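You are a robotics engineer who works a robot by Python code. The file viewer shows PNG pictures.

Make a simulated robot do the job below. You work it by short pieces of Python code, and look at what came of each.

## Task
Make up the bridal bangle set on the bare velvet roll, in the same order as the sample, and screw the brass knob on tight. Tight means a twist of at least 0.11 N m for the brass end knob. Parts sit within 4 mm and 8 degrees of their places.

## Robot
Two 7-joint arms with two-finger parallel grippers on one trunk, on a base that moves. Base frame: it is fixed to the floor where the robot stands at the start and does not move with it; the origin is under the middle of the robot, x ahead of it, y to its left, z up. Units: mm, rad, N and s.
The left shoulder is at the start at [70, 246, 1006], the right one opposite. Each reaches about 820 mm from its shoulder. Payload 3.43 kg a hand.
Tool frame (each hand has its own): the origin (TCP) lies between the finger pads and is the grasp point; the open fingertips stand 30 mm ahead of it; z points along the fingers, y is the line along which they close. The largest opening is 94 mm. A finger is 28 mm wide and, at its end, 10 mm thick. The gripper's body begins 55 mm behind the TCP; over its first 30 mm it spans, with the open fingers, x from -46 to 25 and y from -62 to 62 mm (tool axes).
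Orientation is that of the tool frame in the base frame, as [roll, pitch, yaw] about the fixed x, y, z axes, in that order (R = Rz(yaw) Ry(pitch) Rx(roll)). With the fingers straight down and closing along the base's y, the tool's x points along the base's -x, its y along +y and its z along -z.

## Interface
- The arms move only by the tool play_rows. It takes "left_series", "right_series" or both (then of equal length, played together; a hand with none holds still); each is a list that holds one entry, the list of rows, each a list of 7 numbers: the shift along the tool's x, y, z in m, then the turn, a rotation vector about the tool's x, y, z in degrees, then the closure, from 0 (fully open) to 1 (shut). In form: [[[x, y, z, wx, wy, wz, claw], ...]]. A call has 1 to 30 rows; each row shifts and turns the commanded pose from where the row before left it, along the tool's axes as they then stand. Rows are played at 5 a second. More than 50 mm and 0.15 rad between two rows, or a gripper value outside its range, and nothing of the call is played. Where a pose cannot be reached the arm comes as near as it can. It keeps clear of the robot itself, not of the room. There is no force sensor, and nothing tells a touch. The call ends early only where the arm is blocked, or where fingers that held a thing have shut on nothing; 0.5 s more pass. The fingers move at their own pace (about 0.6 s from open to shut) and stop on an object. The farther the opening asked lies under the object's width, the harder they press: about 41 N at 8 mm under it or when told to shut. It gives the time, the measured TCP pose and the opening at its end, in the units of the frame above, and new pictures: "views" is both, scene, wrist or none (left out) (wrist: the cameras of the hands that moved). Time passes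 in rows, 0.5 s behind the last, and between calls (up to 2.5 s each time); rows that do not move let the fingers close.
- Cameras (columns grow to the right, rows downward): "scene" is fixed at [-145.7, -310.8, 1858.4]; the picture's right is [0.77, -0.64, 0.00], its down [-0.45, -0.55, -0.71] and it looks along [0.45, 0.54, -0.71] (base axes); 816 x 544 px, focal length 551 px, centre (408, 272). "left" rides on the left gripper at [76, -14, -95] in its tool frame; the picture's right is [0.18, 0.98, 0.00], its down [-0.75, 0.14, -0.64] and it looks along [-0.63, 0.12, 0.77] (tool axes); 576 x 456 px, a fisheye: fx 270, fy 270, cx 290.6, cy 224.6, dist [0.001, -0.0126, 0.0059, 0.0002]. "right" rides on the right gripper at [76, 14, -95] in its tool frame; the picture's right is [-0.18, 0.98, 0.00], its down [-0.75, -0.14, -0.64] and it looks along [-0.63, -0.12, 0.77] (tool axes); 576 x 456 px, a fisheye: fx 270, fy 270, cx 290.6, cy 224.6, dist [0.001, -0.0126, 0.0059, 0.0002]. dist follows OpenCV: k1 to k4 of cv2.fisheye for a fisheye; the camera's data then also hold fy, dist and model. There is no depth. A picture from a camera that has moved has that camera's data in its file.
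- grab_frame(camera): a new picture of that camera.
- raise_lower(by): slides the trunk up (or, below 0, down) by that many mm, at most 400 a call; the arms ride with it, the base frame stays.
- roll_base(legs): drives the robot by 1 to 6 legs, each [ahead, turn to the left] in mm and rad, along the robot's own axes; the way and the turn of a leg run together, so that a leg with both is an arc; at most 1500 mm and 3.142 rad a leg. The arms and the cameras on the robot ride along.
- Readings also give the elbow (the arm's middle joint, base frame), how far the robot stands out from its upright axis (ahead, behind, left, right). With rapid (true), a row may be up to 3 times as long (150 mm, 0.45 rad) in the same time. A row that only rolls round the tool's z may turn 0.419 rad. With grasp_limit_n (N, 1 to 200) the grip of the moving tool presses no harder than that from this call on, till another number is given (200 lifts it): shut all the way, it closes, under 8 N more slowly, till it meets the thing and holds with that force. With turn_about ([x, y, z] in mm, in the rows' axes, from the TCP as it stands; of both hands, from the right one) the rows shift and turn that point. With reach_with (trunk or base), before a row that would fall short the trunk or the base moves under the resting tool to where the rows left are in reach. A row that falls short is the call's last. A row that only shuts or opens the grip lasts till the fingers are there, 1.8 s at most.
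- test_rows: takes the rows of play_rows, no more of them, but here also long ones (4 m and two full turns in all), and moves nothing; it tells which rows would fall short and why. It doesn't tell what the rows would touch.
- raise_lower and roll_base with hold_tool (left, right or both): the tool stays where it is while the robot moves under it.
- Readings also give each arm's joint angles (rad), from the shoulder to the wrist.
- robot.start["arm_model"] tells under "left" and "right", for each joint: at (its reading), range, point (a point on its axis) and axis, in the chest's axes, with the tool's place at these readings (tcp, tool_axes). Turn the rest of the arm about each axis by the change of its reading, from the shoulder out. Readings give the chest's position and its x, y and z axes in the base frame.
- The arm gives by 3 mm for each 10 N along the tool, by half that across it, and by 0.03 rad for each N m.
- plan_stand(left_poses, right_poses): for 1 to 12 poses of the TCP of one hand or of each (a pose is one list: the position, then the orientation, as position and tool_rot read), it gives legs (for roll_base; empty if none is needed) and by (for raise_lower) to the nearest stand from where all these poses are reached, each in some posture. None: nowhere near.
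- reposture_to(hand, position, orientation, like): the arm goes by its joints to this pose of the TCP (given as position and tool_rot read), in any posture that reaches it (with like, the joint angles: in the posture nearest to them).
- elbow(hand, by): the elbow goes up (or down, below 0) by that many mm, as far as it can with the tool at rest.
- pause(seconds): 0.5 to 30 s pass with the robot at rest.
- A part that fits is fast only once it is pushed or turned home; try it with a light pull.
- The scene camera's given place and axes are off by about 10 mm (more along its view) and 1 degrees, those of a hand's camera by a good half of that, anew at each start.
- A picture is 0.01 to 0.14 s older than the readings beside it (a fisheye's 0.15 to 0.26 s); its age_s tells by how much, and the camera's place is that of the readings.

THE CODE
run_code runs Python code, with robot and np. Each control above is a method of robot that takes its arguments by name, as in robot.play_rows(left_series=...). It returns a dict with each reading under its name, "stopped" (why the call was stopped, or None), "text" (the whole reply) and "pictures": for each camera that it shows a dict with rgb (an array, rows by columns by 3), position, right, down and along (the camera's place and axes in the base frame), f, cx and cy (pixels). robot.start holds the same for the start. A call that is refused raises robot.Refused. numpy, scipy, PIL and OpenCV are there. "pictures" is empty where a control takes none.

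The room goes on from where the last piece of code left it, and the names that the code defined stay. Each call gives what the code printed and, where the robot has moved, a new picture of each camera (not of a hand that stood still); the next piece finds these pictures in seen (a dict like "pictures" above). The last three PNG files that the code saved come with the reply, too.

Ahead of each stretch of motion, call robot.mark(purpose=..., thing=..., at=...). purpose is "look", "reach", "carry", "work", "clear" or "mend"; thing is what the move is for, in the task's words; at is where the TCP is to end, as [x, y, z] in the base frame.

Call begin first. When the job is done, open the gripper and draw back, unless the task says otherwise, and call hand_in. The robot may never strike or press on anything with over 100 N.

Request:
begin()

```text
The code runs in /workdir/runs/start0.
time: 0.0
left_position: [252.5, 564.6, 1024.7]
left_tool_rot: [3.141, 0.0, 3.14]
left_opening: 93.8
left_joint angles: [2.618, -0.148, -1.421, 1.861, 1.044, -1.642, -1.025]
left_elbow: [220.4, 234.2, 1257.4]
right_position: [383.1, -183.1, 1056.2]
right_tool_rot: [-3.141, 0.0, -3.14]
right_opening: 93.9
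right_joint angles: [2.763, 0.798, 0.96, 1.957, 1.723, 2.004, -2.876]
right_elbow: [164.5, -434.6, 1205.4]
trunk travel left (down, up): [-586.0, 254.0]
robot x, y, heading: [-0.9, 1.0, -0.003]
stands out: [438.0, 272.0, 626.0, 514.0]
chest position: [1.1, -0.1, 1006.8]
chest axes: [[1.0, 0.0, -0.0001], [0.0, 1.0, 0.0], [0.0001, 0.0, 1.0]]
at 0 s; pictures: scene, right, left
```

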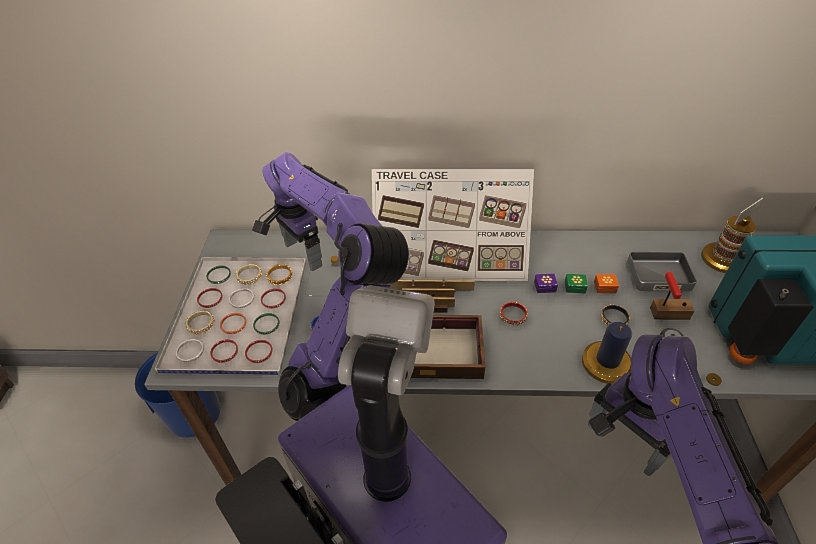

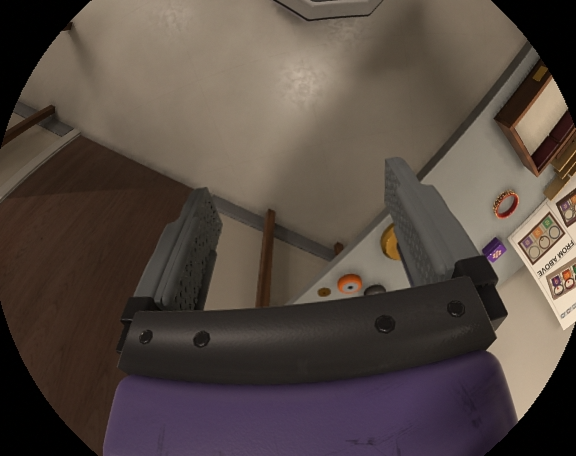

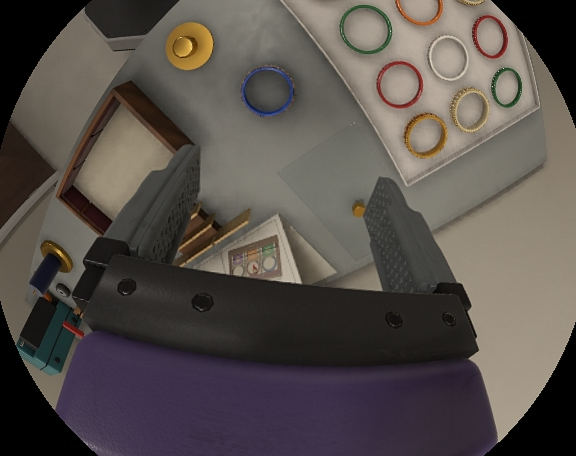

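```python
from PIL import Image
import cv2
s=robot.start
print(s.keys())
for k,v in s['pictures'].items():
    print(k,{a:b for a,b in v.items() if a!='rgb'})
print(s['arm_model'])
def crop(rgb,box,sc,name):
    im=Image.fromarray(rgb).crop(box); im=im.resize((int(im.width*sc),int(im.height*sc)),Image.LANCZOS); im.save(name); return im
P=s['pictures']
crop(P['scene']['rgb'],(560,180,816,400),5,'a.png')
crop(P['scene']['rgb'],(140,220,380,400),5,'b.png')
crop(P['left']['rgb'],(0,0,576,400),2.4,'c.png')
```

```text
dict_keys(['stopped', 'text', 'time', 'left_position', 'left_tool_rot', 'left_opening', 'left_joint angles', 'left_elbow', 'right_position', 'right_tool_rot', 'right_opening', 'right_joint angles', 'right_elbow', 'trunk travel left (down, up)', 'robot x, y, heading', 'stands out', 'chest position', 'chest axes', 'pictures', 'arm_model'])
scene {'position': array([-145.7, -310.8, 1858.4]), 'right': array([ 0.7695, -0.6387,  0.    ]), 'down': array([-0.4529, -0.5456, -0.7051]), 'along': array([ 0.4504,  0.5426, -0.7091]), 'f': 551.1, 'cx': 408.0, 'cy': 272.0, 'age_s': 0.113}
right {'position': array([ 306.6, -169.2, 1152.4]), 'right': array([0.1838, 0.983 , 0.    ]), 'down': array([ 0.753 , -0.1408,  0.6428]), 'along': array([ 0.6318, -0.1181, -0.766 ]), 'f': 270.0, 'cx': 290.6, 'cy': 224.6, 'fy': 270.0, 'dist': array([ 0.001 , -0.0126,  0.0059,  0.0002]), 'model': 'fisheye', 'age_s': 0.168}
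left {'position': array([ 176.2,  549.9, 1121. ]), 'right': array([-0.1842,  0.9829,  0.0012]), 'down': array([0.7542, 0.1407, 0.6413]), 'along': array([ 0.6302,  0.119 , -0.7673]), 'f': 270.0, 'cx': 290.6, 'cy': 224.6, 'fy': 270.0, 'dist': array([ 0.001 , -0.0126,  0.0059,  0.0002]), 'model': 'fisheye', 'age_s': 0.225}
{'left': {'at': [2.61782, -0.14765, -1.42052, 1.86087, 1.04441, -1.64253, -1.02468], 'range': [[-1.15192, 2.96706], [-0.40143, 2.56563], [-2.56563, 2.56563], [0.03491, 2.51327], [-2.86234, 2.86234], [-2.86234, 2.86234], [-3.00197, 3.00197]], 'point': [[69.9, 177.0, 0.1], [69.9, 246.2, 0.1], [112.9, 233.5, 74.5], [219.1, 232.6, 249.6], [240.5, 341.6, 253.4], [252.4, 564.3, 208.9], [252.4, 564.3, 153.9]], 'axis': [[0.0, -1.0, 0.0], [-0.866, 0.0, 0.5], [-0.4946, 0.1471, -0.8566], [-0.8453, 0.148, 0.5134], [-0.0524, -0.9792, 0.1959], [0.7397, -0.4503, 0.5001], [-0.0003, -0.0006, 1.0]], 'slides': [False, False, False, False, False, False, False], 'tcp': [252.5, 564.4, 18.9], 'tool_axes': [[-1.0, 0.0004, -0.0003], [0.0004, 1.0, 0.0006], [0.0003, 0.0006, -1.0]]}, 'right': {'at': [2.76286, 0.79762, 0.95976, 1.95599, 1.72212, 2.00346, -2.87683], 'range': [[-1.15192, 2.96706], [-0.40143, 2.56563], [-2.56563, 2.56563], [0.03491, 2.51327], [-2.86234, 2.86234], [-2.86234, 2.86234], [-3.00197, 3.00197]], 'point': [[69.9, -177.1, 0.1], [69.9, -246.3, 0.1], [92.3, -308.5, 56.4], [166.9, -436.6, 197.8], [246.3, -364.4, 226.2], [382.3, -182.6, 240.9], [382.3, -182.6, 185.9]], 'axis': [[0.0, -1.0, 0.0], [0.9292, 0.0, -0.3697], [0.2582, -0.7157, 0.6489], [-0.6092, 0.4007, 0.6843], [0.5978, 0.799, 0.0643], [-0.2265, 0.8357, -0.5003], [0.0003, 0.0, -1.0]], 'slides': [False, False, False, False, False, False, False], 'tcp': [382.4, -182.6, 50.9], 'tool_axes': [[-1.0, 0.0, -0.0003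], [0.0, 1.0, 0.0], [0.0003, 0.0, -1.0]]}}
at 0 s; pictures: a.png, b.png, c.png
```

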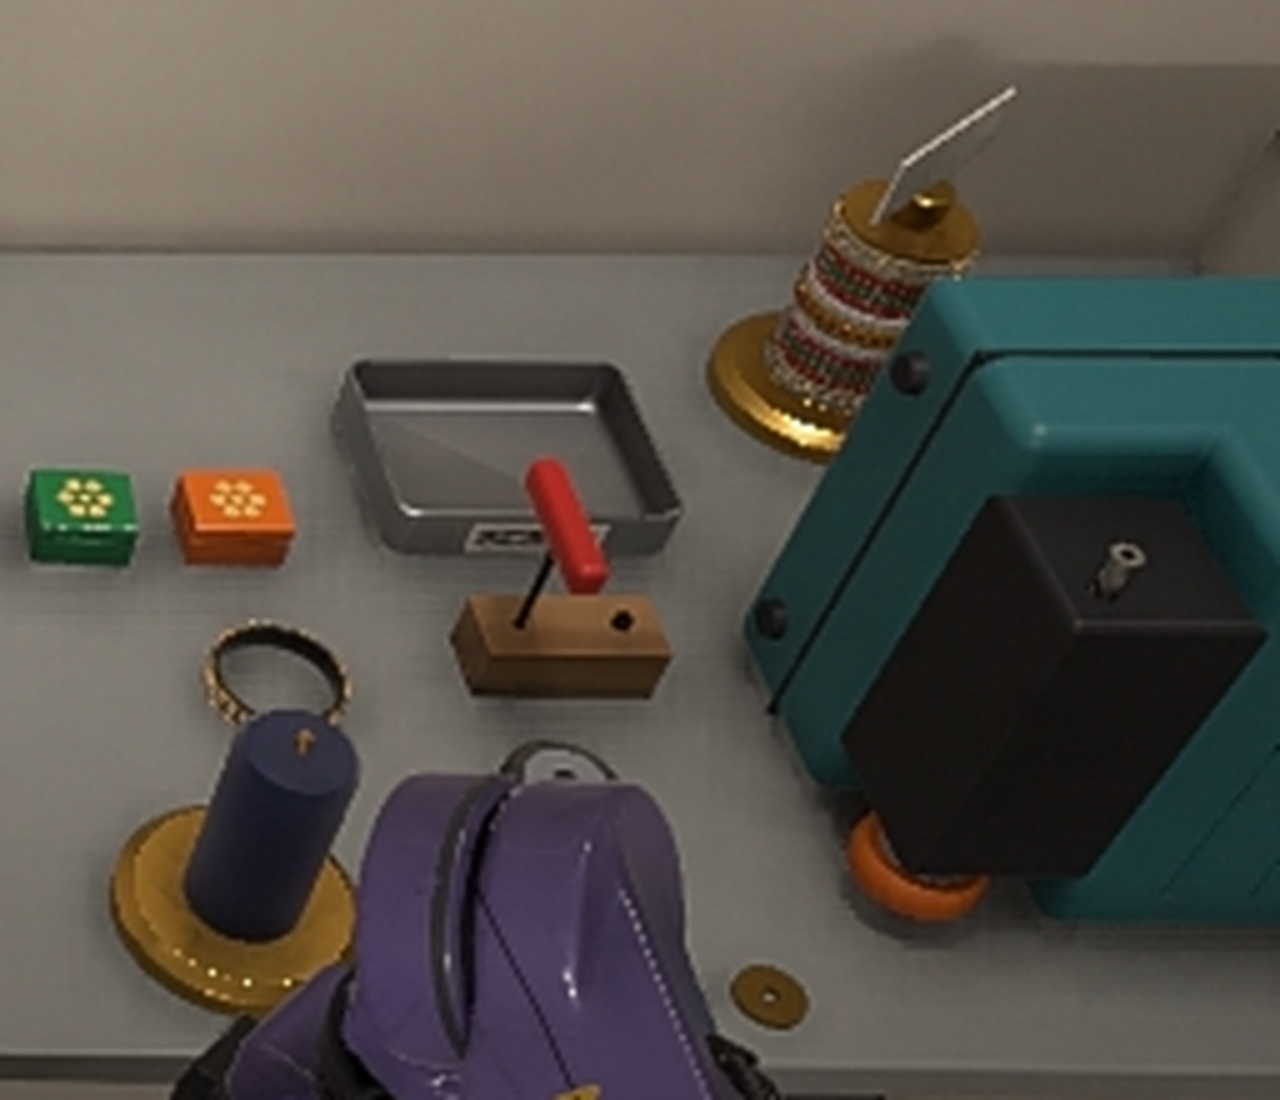

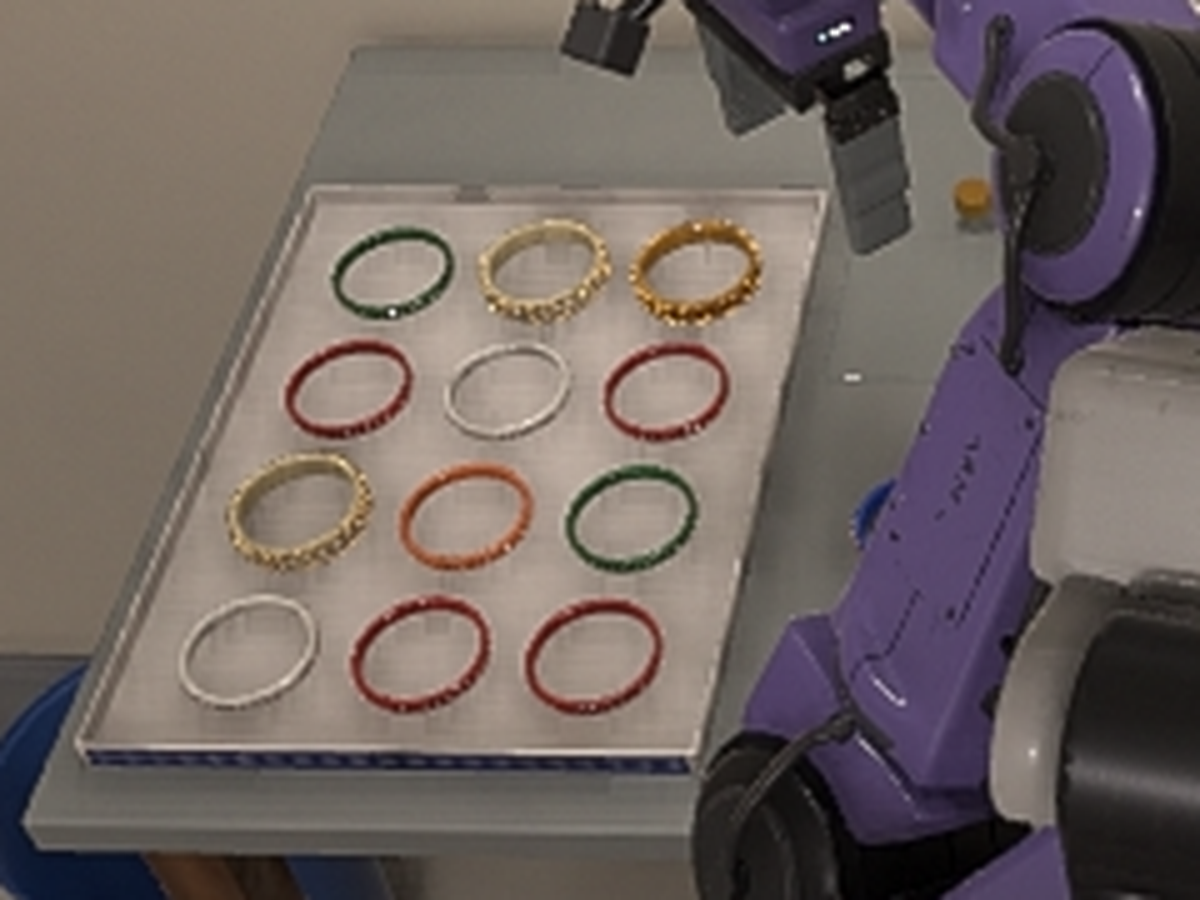

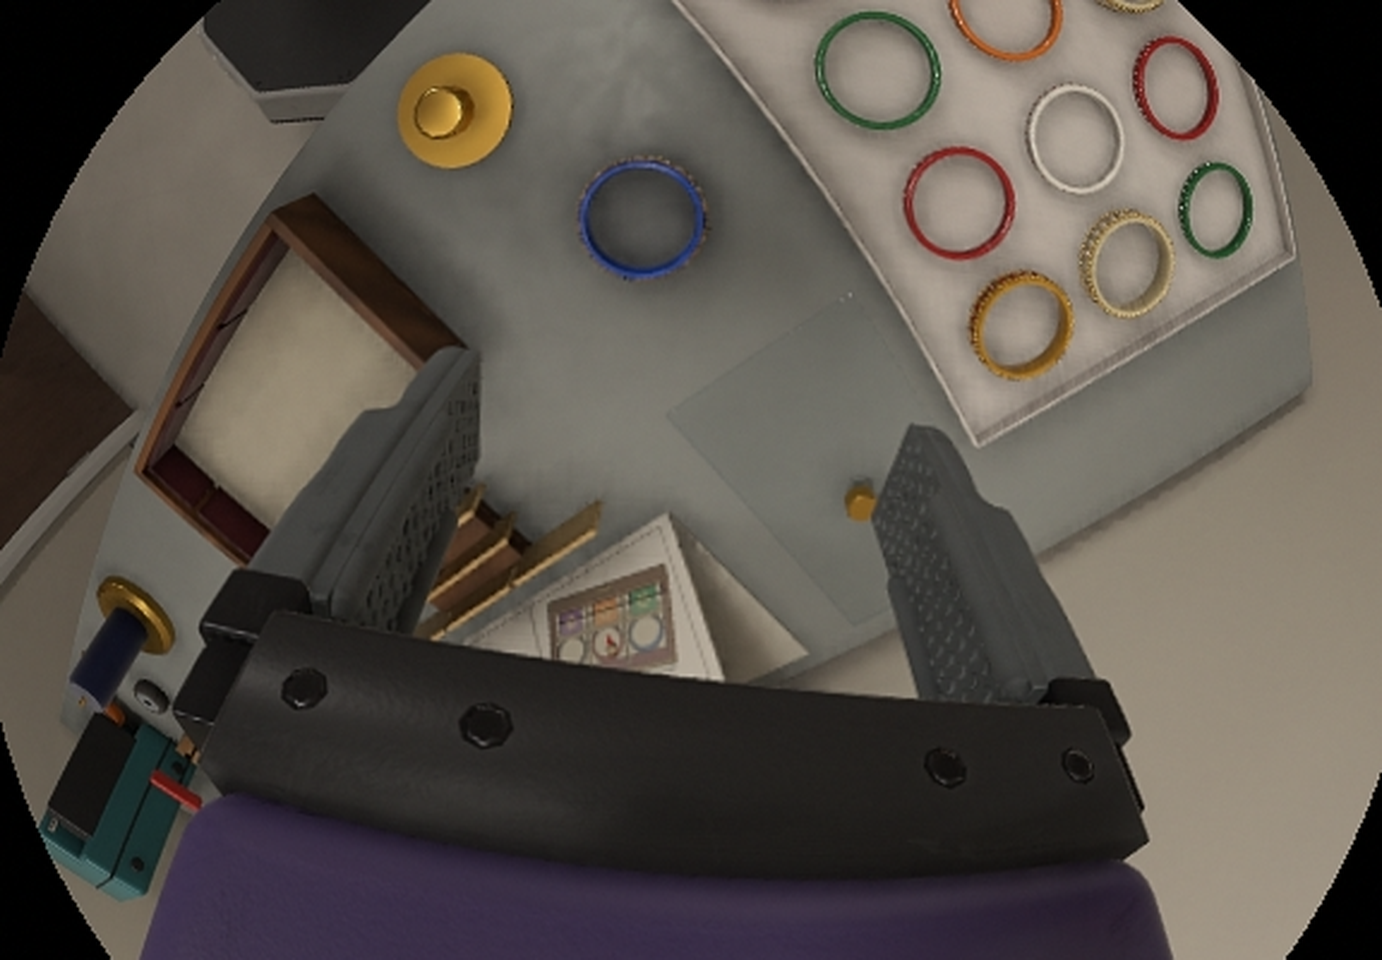

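```python
from scipy.spatial.transform import Rotation as Rot
from scipy.optimize import least_squares
def camR(c): return np.array([c['right'],c['down'],c['along']]).T
def ray(c,u,v):
    x=(u-c['cx'])/c['f']; y=(v-c['cy'])/c.get('fy',c['f'])
    if c.get('model')=='fisheye':
        td=np.hypot(x,y); k=c['dist']; t=td
        for i in range(20):
            t=td/(1+k[0]*t**2+k[1]*t**4+k[2]*t**6+k[3]*t**8)
        d=np.array([np.sin(t)*x/td,np.sin(t)*y/td,np.cos(t)])
    else:
        d=np.array([x,y,1.]); d/=np.linalg.norm(d)
    return camR(c)@d
def proj(c,p):
    p=np.atleast_2d(np.array(p,float))
    q=(p-c['position'])@camR(c)
    if c.get('model')=='fisheye':
        r=np.hypot(q[:,0],q[:,1])+1e-12; t=np.arctan2(r,q[:,2]); k=c['dist']
        td=t*(1+k[0]*t**2+k[1]*t**4+k[2]*t**6+k[3]*t**8)
        uv=np.stack([c['cx']+c['f']*td*q[:,0]/r,c['cy']+c['f']*td*q[:,1]/r],1)
    else:
        uv=np.stack([c['cx']+c['f']*q[:,0]/q[:,2],c['cy']+c['f']*q[:,1]/q[:,2]],1)
    return uv
def onz(c,u,v,z):
    d=ray(c,u,v); return c['position']+d*(z-c['position'][2])/d[2]
def tri(obs):
    A=np.zeros((3,3));b=np.zeros(3)
    for c,u,v in obs:
        d=ray(c,u,v);M=np.eye(3)-np.outer(d,d);A+=M;b+=M@c['position']
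    p=np.linalg.solve(A,b)
    return p,[np.linalg.norm(np.cross(p-c['position'],ray(c,u,v))) for c,u,v in obs]
np.set_printoptions(precision=1,suppress=True,linewidth=150)
S0,L0,R0=P['scene'],P['left'],P['right']
for n,a,b in [('green',(266.4,323.6),(365.8,29)),('red',(273.4,298.4),(399.8,84.4)),('white',(241.5,298.3),(448.5,57.5)),('gold',(279.2,274.5),(425.6,135.4)),('green2',(218.5,274.8),(506.6,87.3)),('red2',(210,297.8),(490,36.3))]:
    print(n,tri([(S0,*a),(L0,*b)]))
print('redbangle',tri([(S0,513.5,313),(R0,506,204)]))
print('washer',tri([(S0,714,379.4),(R0,324,292)]))
print('stud',tri([(S0,621,328),(L0,34,292)]))
crop(S0['rgb'],(695,190,775,280),12,'a.png')
crop(R0['rgb'],(280,30,576,330),4,'b.png')
```

```text
green (array([148.9, 638.2, 744.2]), [np.float64(9.788149072066878), np.float64(9.788180790273486)])
red (array([211.5, 713.3, 732.6]), [np.float64(9.054058719318789), np.float64(9.054404821997382)])
white (array([142.3, 763. , 746.9]), [np.float64(11.325626480668268), np.float64(11.325298582633646)])
gold (array([281.6, 805.3, 707.1]), [np.float64(6.880059052248539), np.float64(6.881142189107268)])
green2 (array([135.1, 871.1, 764.5]), [np.float64(11.450015571719884), np.float64(11.44969295310464)])
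red2 (array([ 77.4, 809.3, 761. ]), [np.float64(12.180045878841971), np.float64(12.179295200780347)])
redbangle (array([628.7, 215.7, 803.2]), [np.float64(5.990616375624876), np.float64(5.991944462098025)])
washer (array([ 932.1, -195.2,  706.1]), [np.float64(4.914755752059897), np.float64(4.915572036695372)])
stud (array([715. , -16.9, 891.4]), [np.float64(6.7814989084808), np.float64(6.782466690271772)])
at 0 s; pictures: a.png, b.png
```

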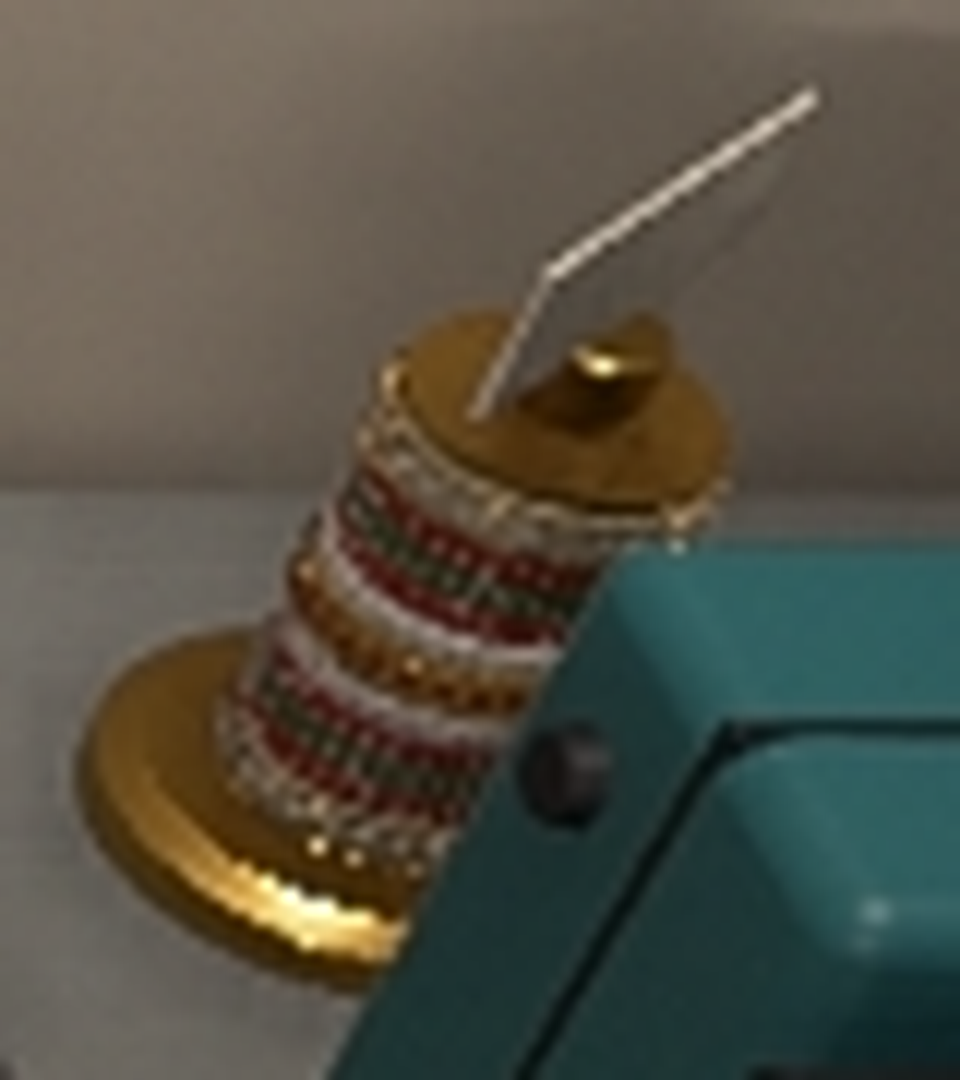

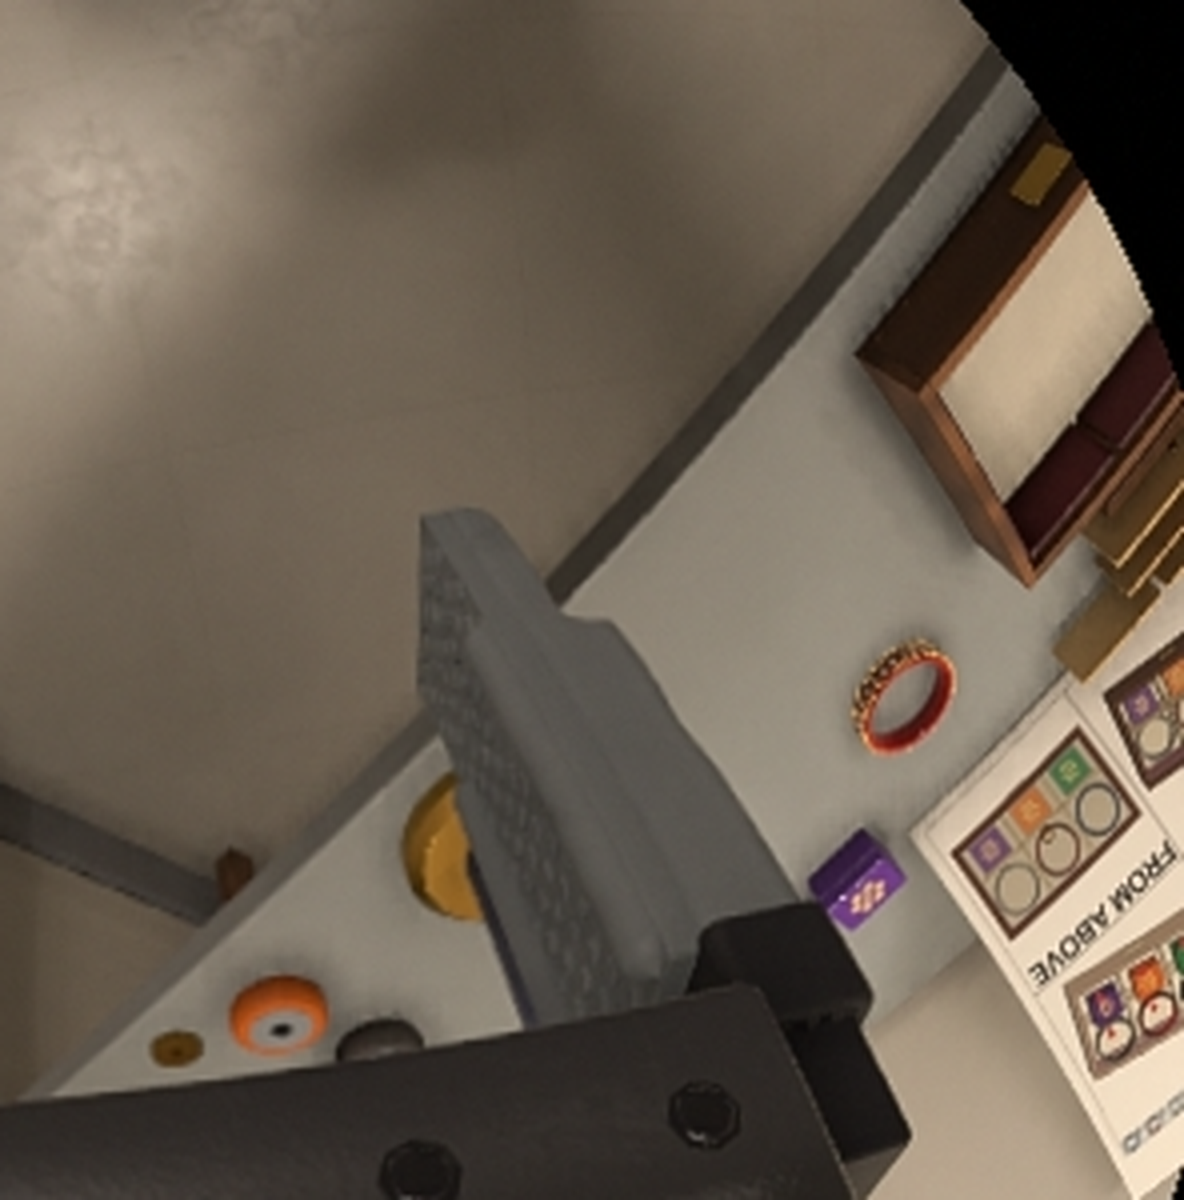

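```python
from PIL import ImageDraw
def gcrop(rgb,box,sc,name,step=10,pts=None,gain=1.0,curves=None,grid=True):
    a=np.clip(rgb.astype(float)*gain,0,255).astype(np.uint8)
    im=Image.fromarray(a).crop(box); im=im.resize((int(im.width*sc),int(im.height*sc)),Image.BICUBIC)
    d=ImageDraw.Draw(im,'RGBA')
    T=lambda u,v:((u-box[0]+.5)*sc,(v-box[1]+.5)*sc)
    if grid:
        for u in range((box[0]//step+1)*step,box[2],step):
            x=T(u,0)[0]; d.line([(x,0),(x,im.height)],fill=(0,255,255,50)); d.text((x+2,2),str(u),fill=(0,255,255,255))
        for v in range((box[1]//step+1)*step,box[3],step):
            y=T(0,v)[1]; d.line([(0,y),(im.width,y)],fill=(0,255,255,50)); d.text((2,y+2),str(v),fill=(0,255,255,255))
    if pts is not None:
        for u,v in pts:
            x,y=T(u,v); d.ellipse([x-1.5,y-1.5,x+1.5,y+1.5],fill=(255,0,255,255))
    if curves is not None:
        for cv in curves:
            d.line([T(u,v) for u,v in cv],fill=(0,255,0,200),width=1)
    im.save(name); return im
gcrop(S0['rgb'],(380,240,660,410),5,'a.png',gain=1.3)
gcrop(R0['rgb'],(280,30,576,330),4,'b.png',gain=1.3)
gcrop(L0['rgb'],(0,60,260,380),4,'c.png',gain=1.3)
```

```text
at 0 s; pictures: a.png, b.png, c.png
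```

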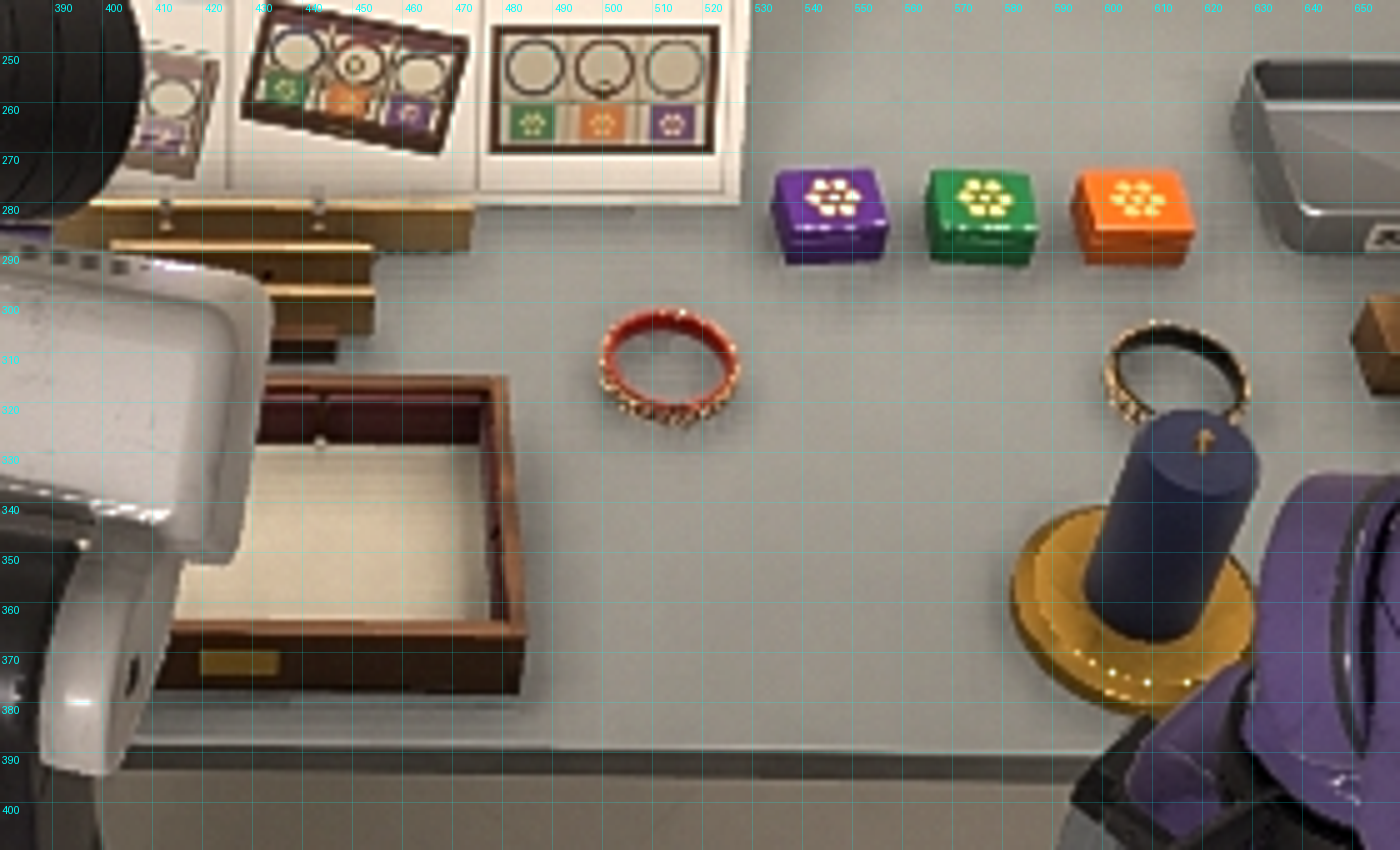

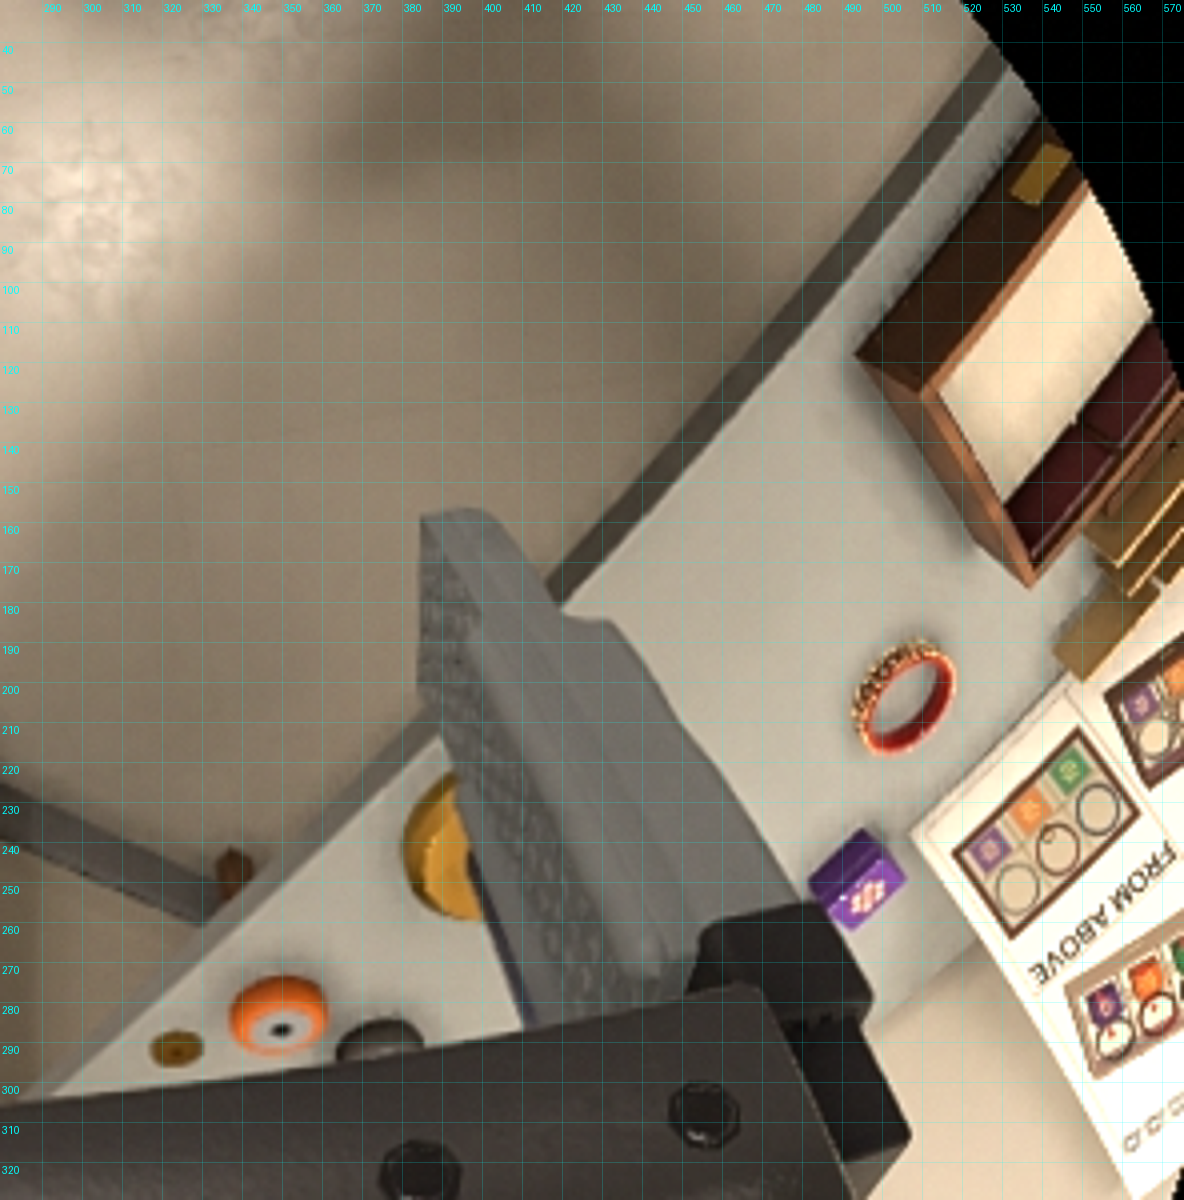

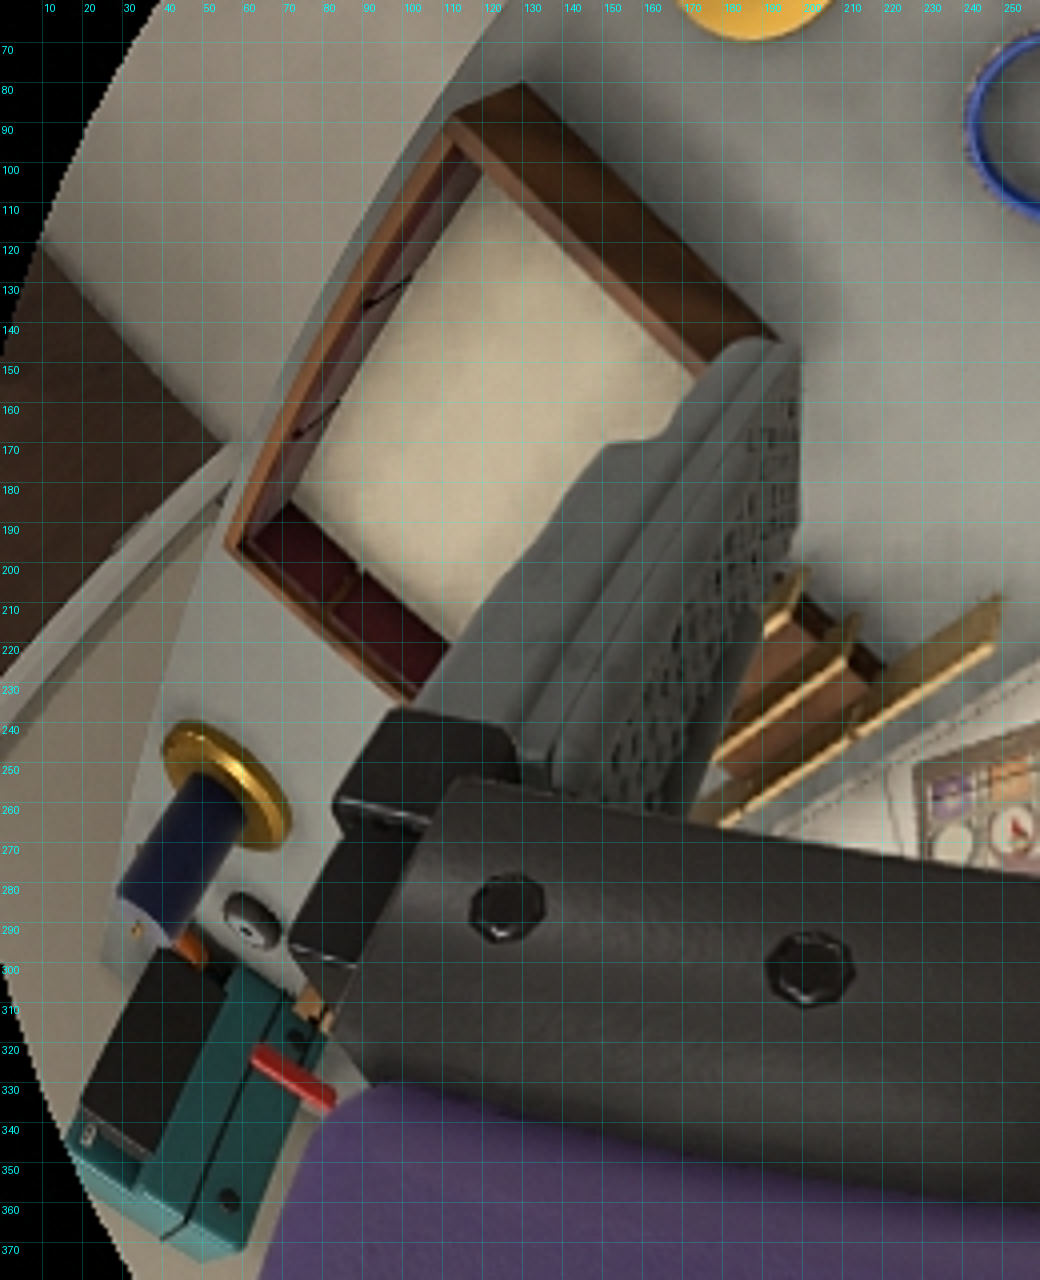

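```python
PICS={'S0':('scene',S0),'L0':('left',L0),'R0':('right',R0)}
OBS={
'caseTFR':{'S0':(484.7,366.5),'R0':(509,127.5),'L0':(55,196.3)},
'caseBFR':{'S0':(483.5,378.2),'R0':(493,118)},
'caseTBR':{'S0':(481,314.8),'R0':(537,176.3)},
'plate':{'S0':(427.4,372),'R0':(539.5,72.8)},
'cardBR':{'S0':(527.3,280.2),'R0':(506.5,237.7)},
'purple':{'S0':(546.2,279),'R0':(496.6,253.6)},
'pBR':{'S0':(522.3,270.2),'R0':(517.2,242.3)},'pBL':{'S0':(477.3,270.2),'R0':(549.3,211)},
'pTR':{'S0':(523.5,244.5),'R0':(532,264.3)},'pTL':{'S0':(477.7,244.3),'R0':(564.5,233)},
'redb':{'S0':(513.3,312.8),'R0':(505.5,203.5)},
'washer':{'S0':(713.5,378.9),'R0':(323.6,291.6)},
'stud':{'S0':(620.6,326.5),'L0':(33.3,292.5)},
'axle':{'S0':(784.9,290.5),'L0':(21,344.5)},
'hub':{'S0':(672.5,334.5),'L0':(61,291.8)},
'trayBR':{'S0':(305.5,257.5),'L0':(407.4,185.3)},'trayBL':{'S0':(201.5,256.7),'L0':(539.5,106.6)},
'gknob':{'S0':(333.7,258.5),'L0':(358.3,209)},
'tabBL':{'S0':(210.1,228.9),'L0':(545.7,160)},
'g1':{'S0':(265.9,323.1),'L0':(365.3,28.7)},'r1':{'S0':(272.9,297.9),'L0':(399.3,83.9)},
'w1':{'S0':(241,297.8),'L0':(448,57)},'gold':{'S0':(278.8,274),'L0':(425.1,134.9)},
'g2':{'S0':(218,274.3),'L0':(506.1,86.8)},'r2':{'S0':(209.5,297.3),'L0':(489.5,35.8)},
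's1':{'S0':(248.4,273.8),'L0':(469.2,109)},
}
ZC={'caseBFR':(0,1),'cardBR':(1,2),'redb':(6,2),'washer':(2,2),'tabBL':(0,1),'g1':(8,3),'r1':(8,3),'w1':(8,3),'g2':(8,3),'r2':(8,3),'gold':(11,3),'s1':(11,3)}
def corr(c,d):
    R=camR(c); U,_,Vt=np.linalg.svd(R); R=U@Vt
    R2=R@Rot.from_rotvec(d[:3]).as_matrix()
    o=dict(c); o['position']=c['position']+R@d[3:6]; o['right'],o['down'],o['along']=R2.T
    return o
CAL={'scene':np.zeros(6),'left':np.zeros(6),'right':np.zeros(6)}
def ba():
    names=list(OBS)
    p0=[tri([(PICS[k][1],*uv) for k,uv in OBS[n].items()])[0] for n in names]
    x0=np.r_[np.zeros(18),770,np.ravel(p0)]
    def f(x):
        cal={'scene':x[:6],'left':x[6:12],'right':x[12:18]}
        cams={k:corr(c,cal[t]) for k,(t,c) in PICS.items()}
        r=[x[:3]/.012,x[3:6]/np.array([8,8,15]),x[6:9]/.007,x[9:12]/4,x[12:15]/.007,x[15:18]/4]
        for i,n in enumerate(names):
            p=x[19+3*i:22+3*i]
            for k,uv in OBS[n].items(): r.append((proj(cams[k],p)[0]-uv)/.6)
            if n in ZC: r.append([(p[2]-x[18]-ZC[n][0])/ZC[n][1]])
        return np.concatenate(r)
    o=least_squares(f,x0,x_scale='jac',loss='soft_l1'); x=o.x
    sd=np.sqrt(np.diag(np.linalg.inv(o.jac.T@o.jac)))
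    CAL.update({'scene':x[:6],'left':x[6:12],'right':x[12:18]})
    for k in CAL: print(k,np.degrees(CAL[k][:3]).round(2).tolist(),CAL[k][3:])
    print('zt',x[18],sd[18],'cost',o.cost,len(o.fun)-len(x))
    return {n:x[19+3*i:22+3*i] for i,n in enumerate(names)},x[18]
PT,ZT=ba()
for n in PT: print(n,PT[n])
Sc=corr(S0,CAL['scene']);Lc=corr(L0,CAL['left'])
print('edge',onz(Sc,145,384,ZT),onz(Sc,410,388.5,ZT),onz(Sc,595,390.5,ZT),onz(Sc,810,393,ZT))
print('knob',onz(Lc,189.5,46,ZT+4))
print('roll',onz(Sc,607.5,358,ZT+12),'sample',onz(Sc,722,254,ZT+12))
for n,uv in {'w2':(189.3,350),'r3':(223.6,350.3),'r4':(258.5,350.8),'s2':(199.5,321.8),'or':(232.8,322.7)}.items(): print(n,onz(Sc,*uv,ZT+8))
```

```text
scene [0.05, -0.53, 1.26] [-1.8 -4.5 10. ]
left [-0.54, 0.2, -0.02] [ 0.2  1.3 -0.2]
right [0.08, -0.0, -0.15] [-1.9 -1.6  0.4]
zt 762.4635490209713 5.151572601602692 cost 5.781611005360579 39
caseTFR [448.4 159.5 811.2]
caseBFR [450.  160.4 762.5]
caseTBR [550.7 272.8 811.8]
plate [351.4 246.7 787.6]
cardBR [766.7 303.4 763.5]
purple [784.4 257.4 791.9]
pBR [762.6 322.7 790.2]
pBL [670.3 401.2 793.3]
pTR [787.9 350.3 850.6]
pTL [698.8 432.9 849.7]
redb [646.7 246.7 768.3]
washer [ 845.8 -189.8  764.7]
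stud [699.3  -1.3 899.3]
axle [ 946.8 -199.1  999.4]
hub [869.2 -63.1 787.9]
trayBR [356.6 781.9 765.6]
trayBL [128.9 970.4 779.6]
gknob [405.1 704.1 787.7]
tabBL [ 210.  1090.6  762.4]
g1 [146.4 638.3 770.5]
r1 [204.3 703.2 770.5]
w1 [140.2 760.7 770.4]
gold [262.7 768.6 773.2]
g2 [134.6 883.2 770.3]
r2 [ 76.6 817.2 771.1]
s1 [198.4 825.3 773.5]
edge [-161.4  670.7  762.5] [301.6 251.4 762.5] [617.  -30.1 762.5] [ 974.  -349.5  762.5]
knob [205.2 426.2 766.5]
roll [704.7   2.  774.5] sample [1242.9    5.6  774.5]
w2 [-39.9 688.  770.5]
r3 [ 23.8 631.1 770.5]
r4 [ 88.1 573.  770.5]
s2 [ 19.  755.9 770.5]
or [ 82.6 696.1 770.5]
at 0 s; pictures: none, as the robot has not moved
```

```python
gcrop(R0['rgb'],(120,170,240,330),7,'a.png',gain=2)
gcrop(R0['rgb'],(370,145,510,305),7,'b.png',gain=1.8)
gcrop(S0['rgb'],(240,140,350,280),8,'c.png',gain=1.5)
for n,uv in {'left':(581.3,356),'right':(630.8,363)}.items(): print(n,onz(Sc,*uv,ZT+8))
print(onz(Sc,606,329,888),onz(Sc,631.3,332,888),onz(Sc,618.7,330,888))
print(proj(Sc,[[701,0,z] for z in (762,774,778,880,885,890,899)]))
```

```text
left [666.   47.5 770.5]
right [736.8 -41.3 770.5]
[679.2  19.3 888. ] [713.7 -22.3 888. ] [697.8  -0.8 888. ]
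[[606.1 362.5]
 [607.2 359.5]
 [607.6 358.5]
 [618.4 331.3]
 [618.9 329.9]
 [619.5 328.5]
 [620.5 325.9]]
at 0 s; pictures: a.png, b.png, c.png
```

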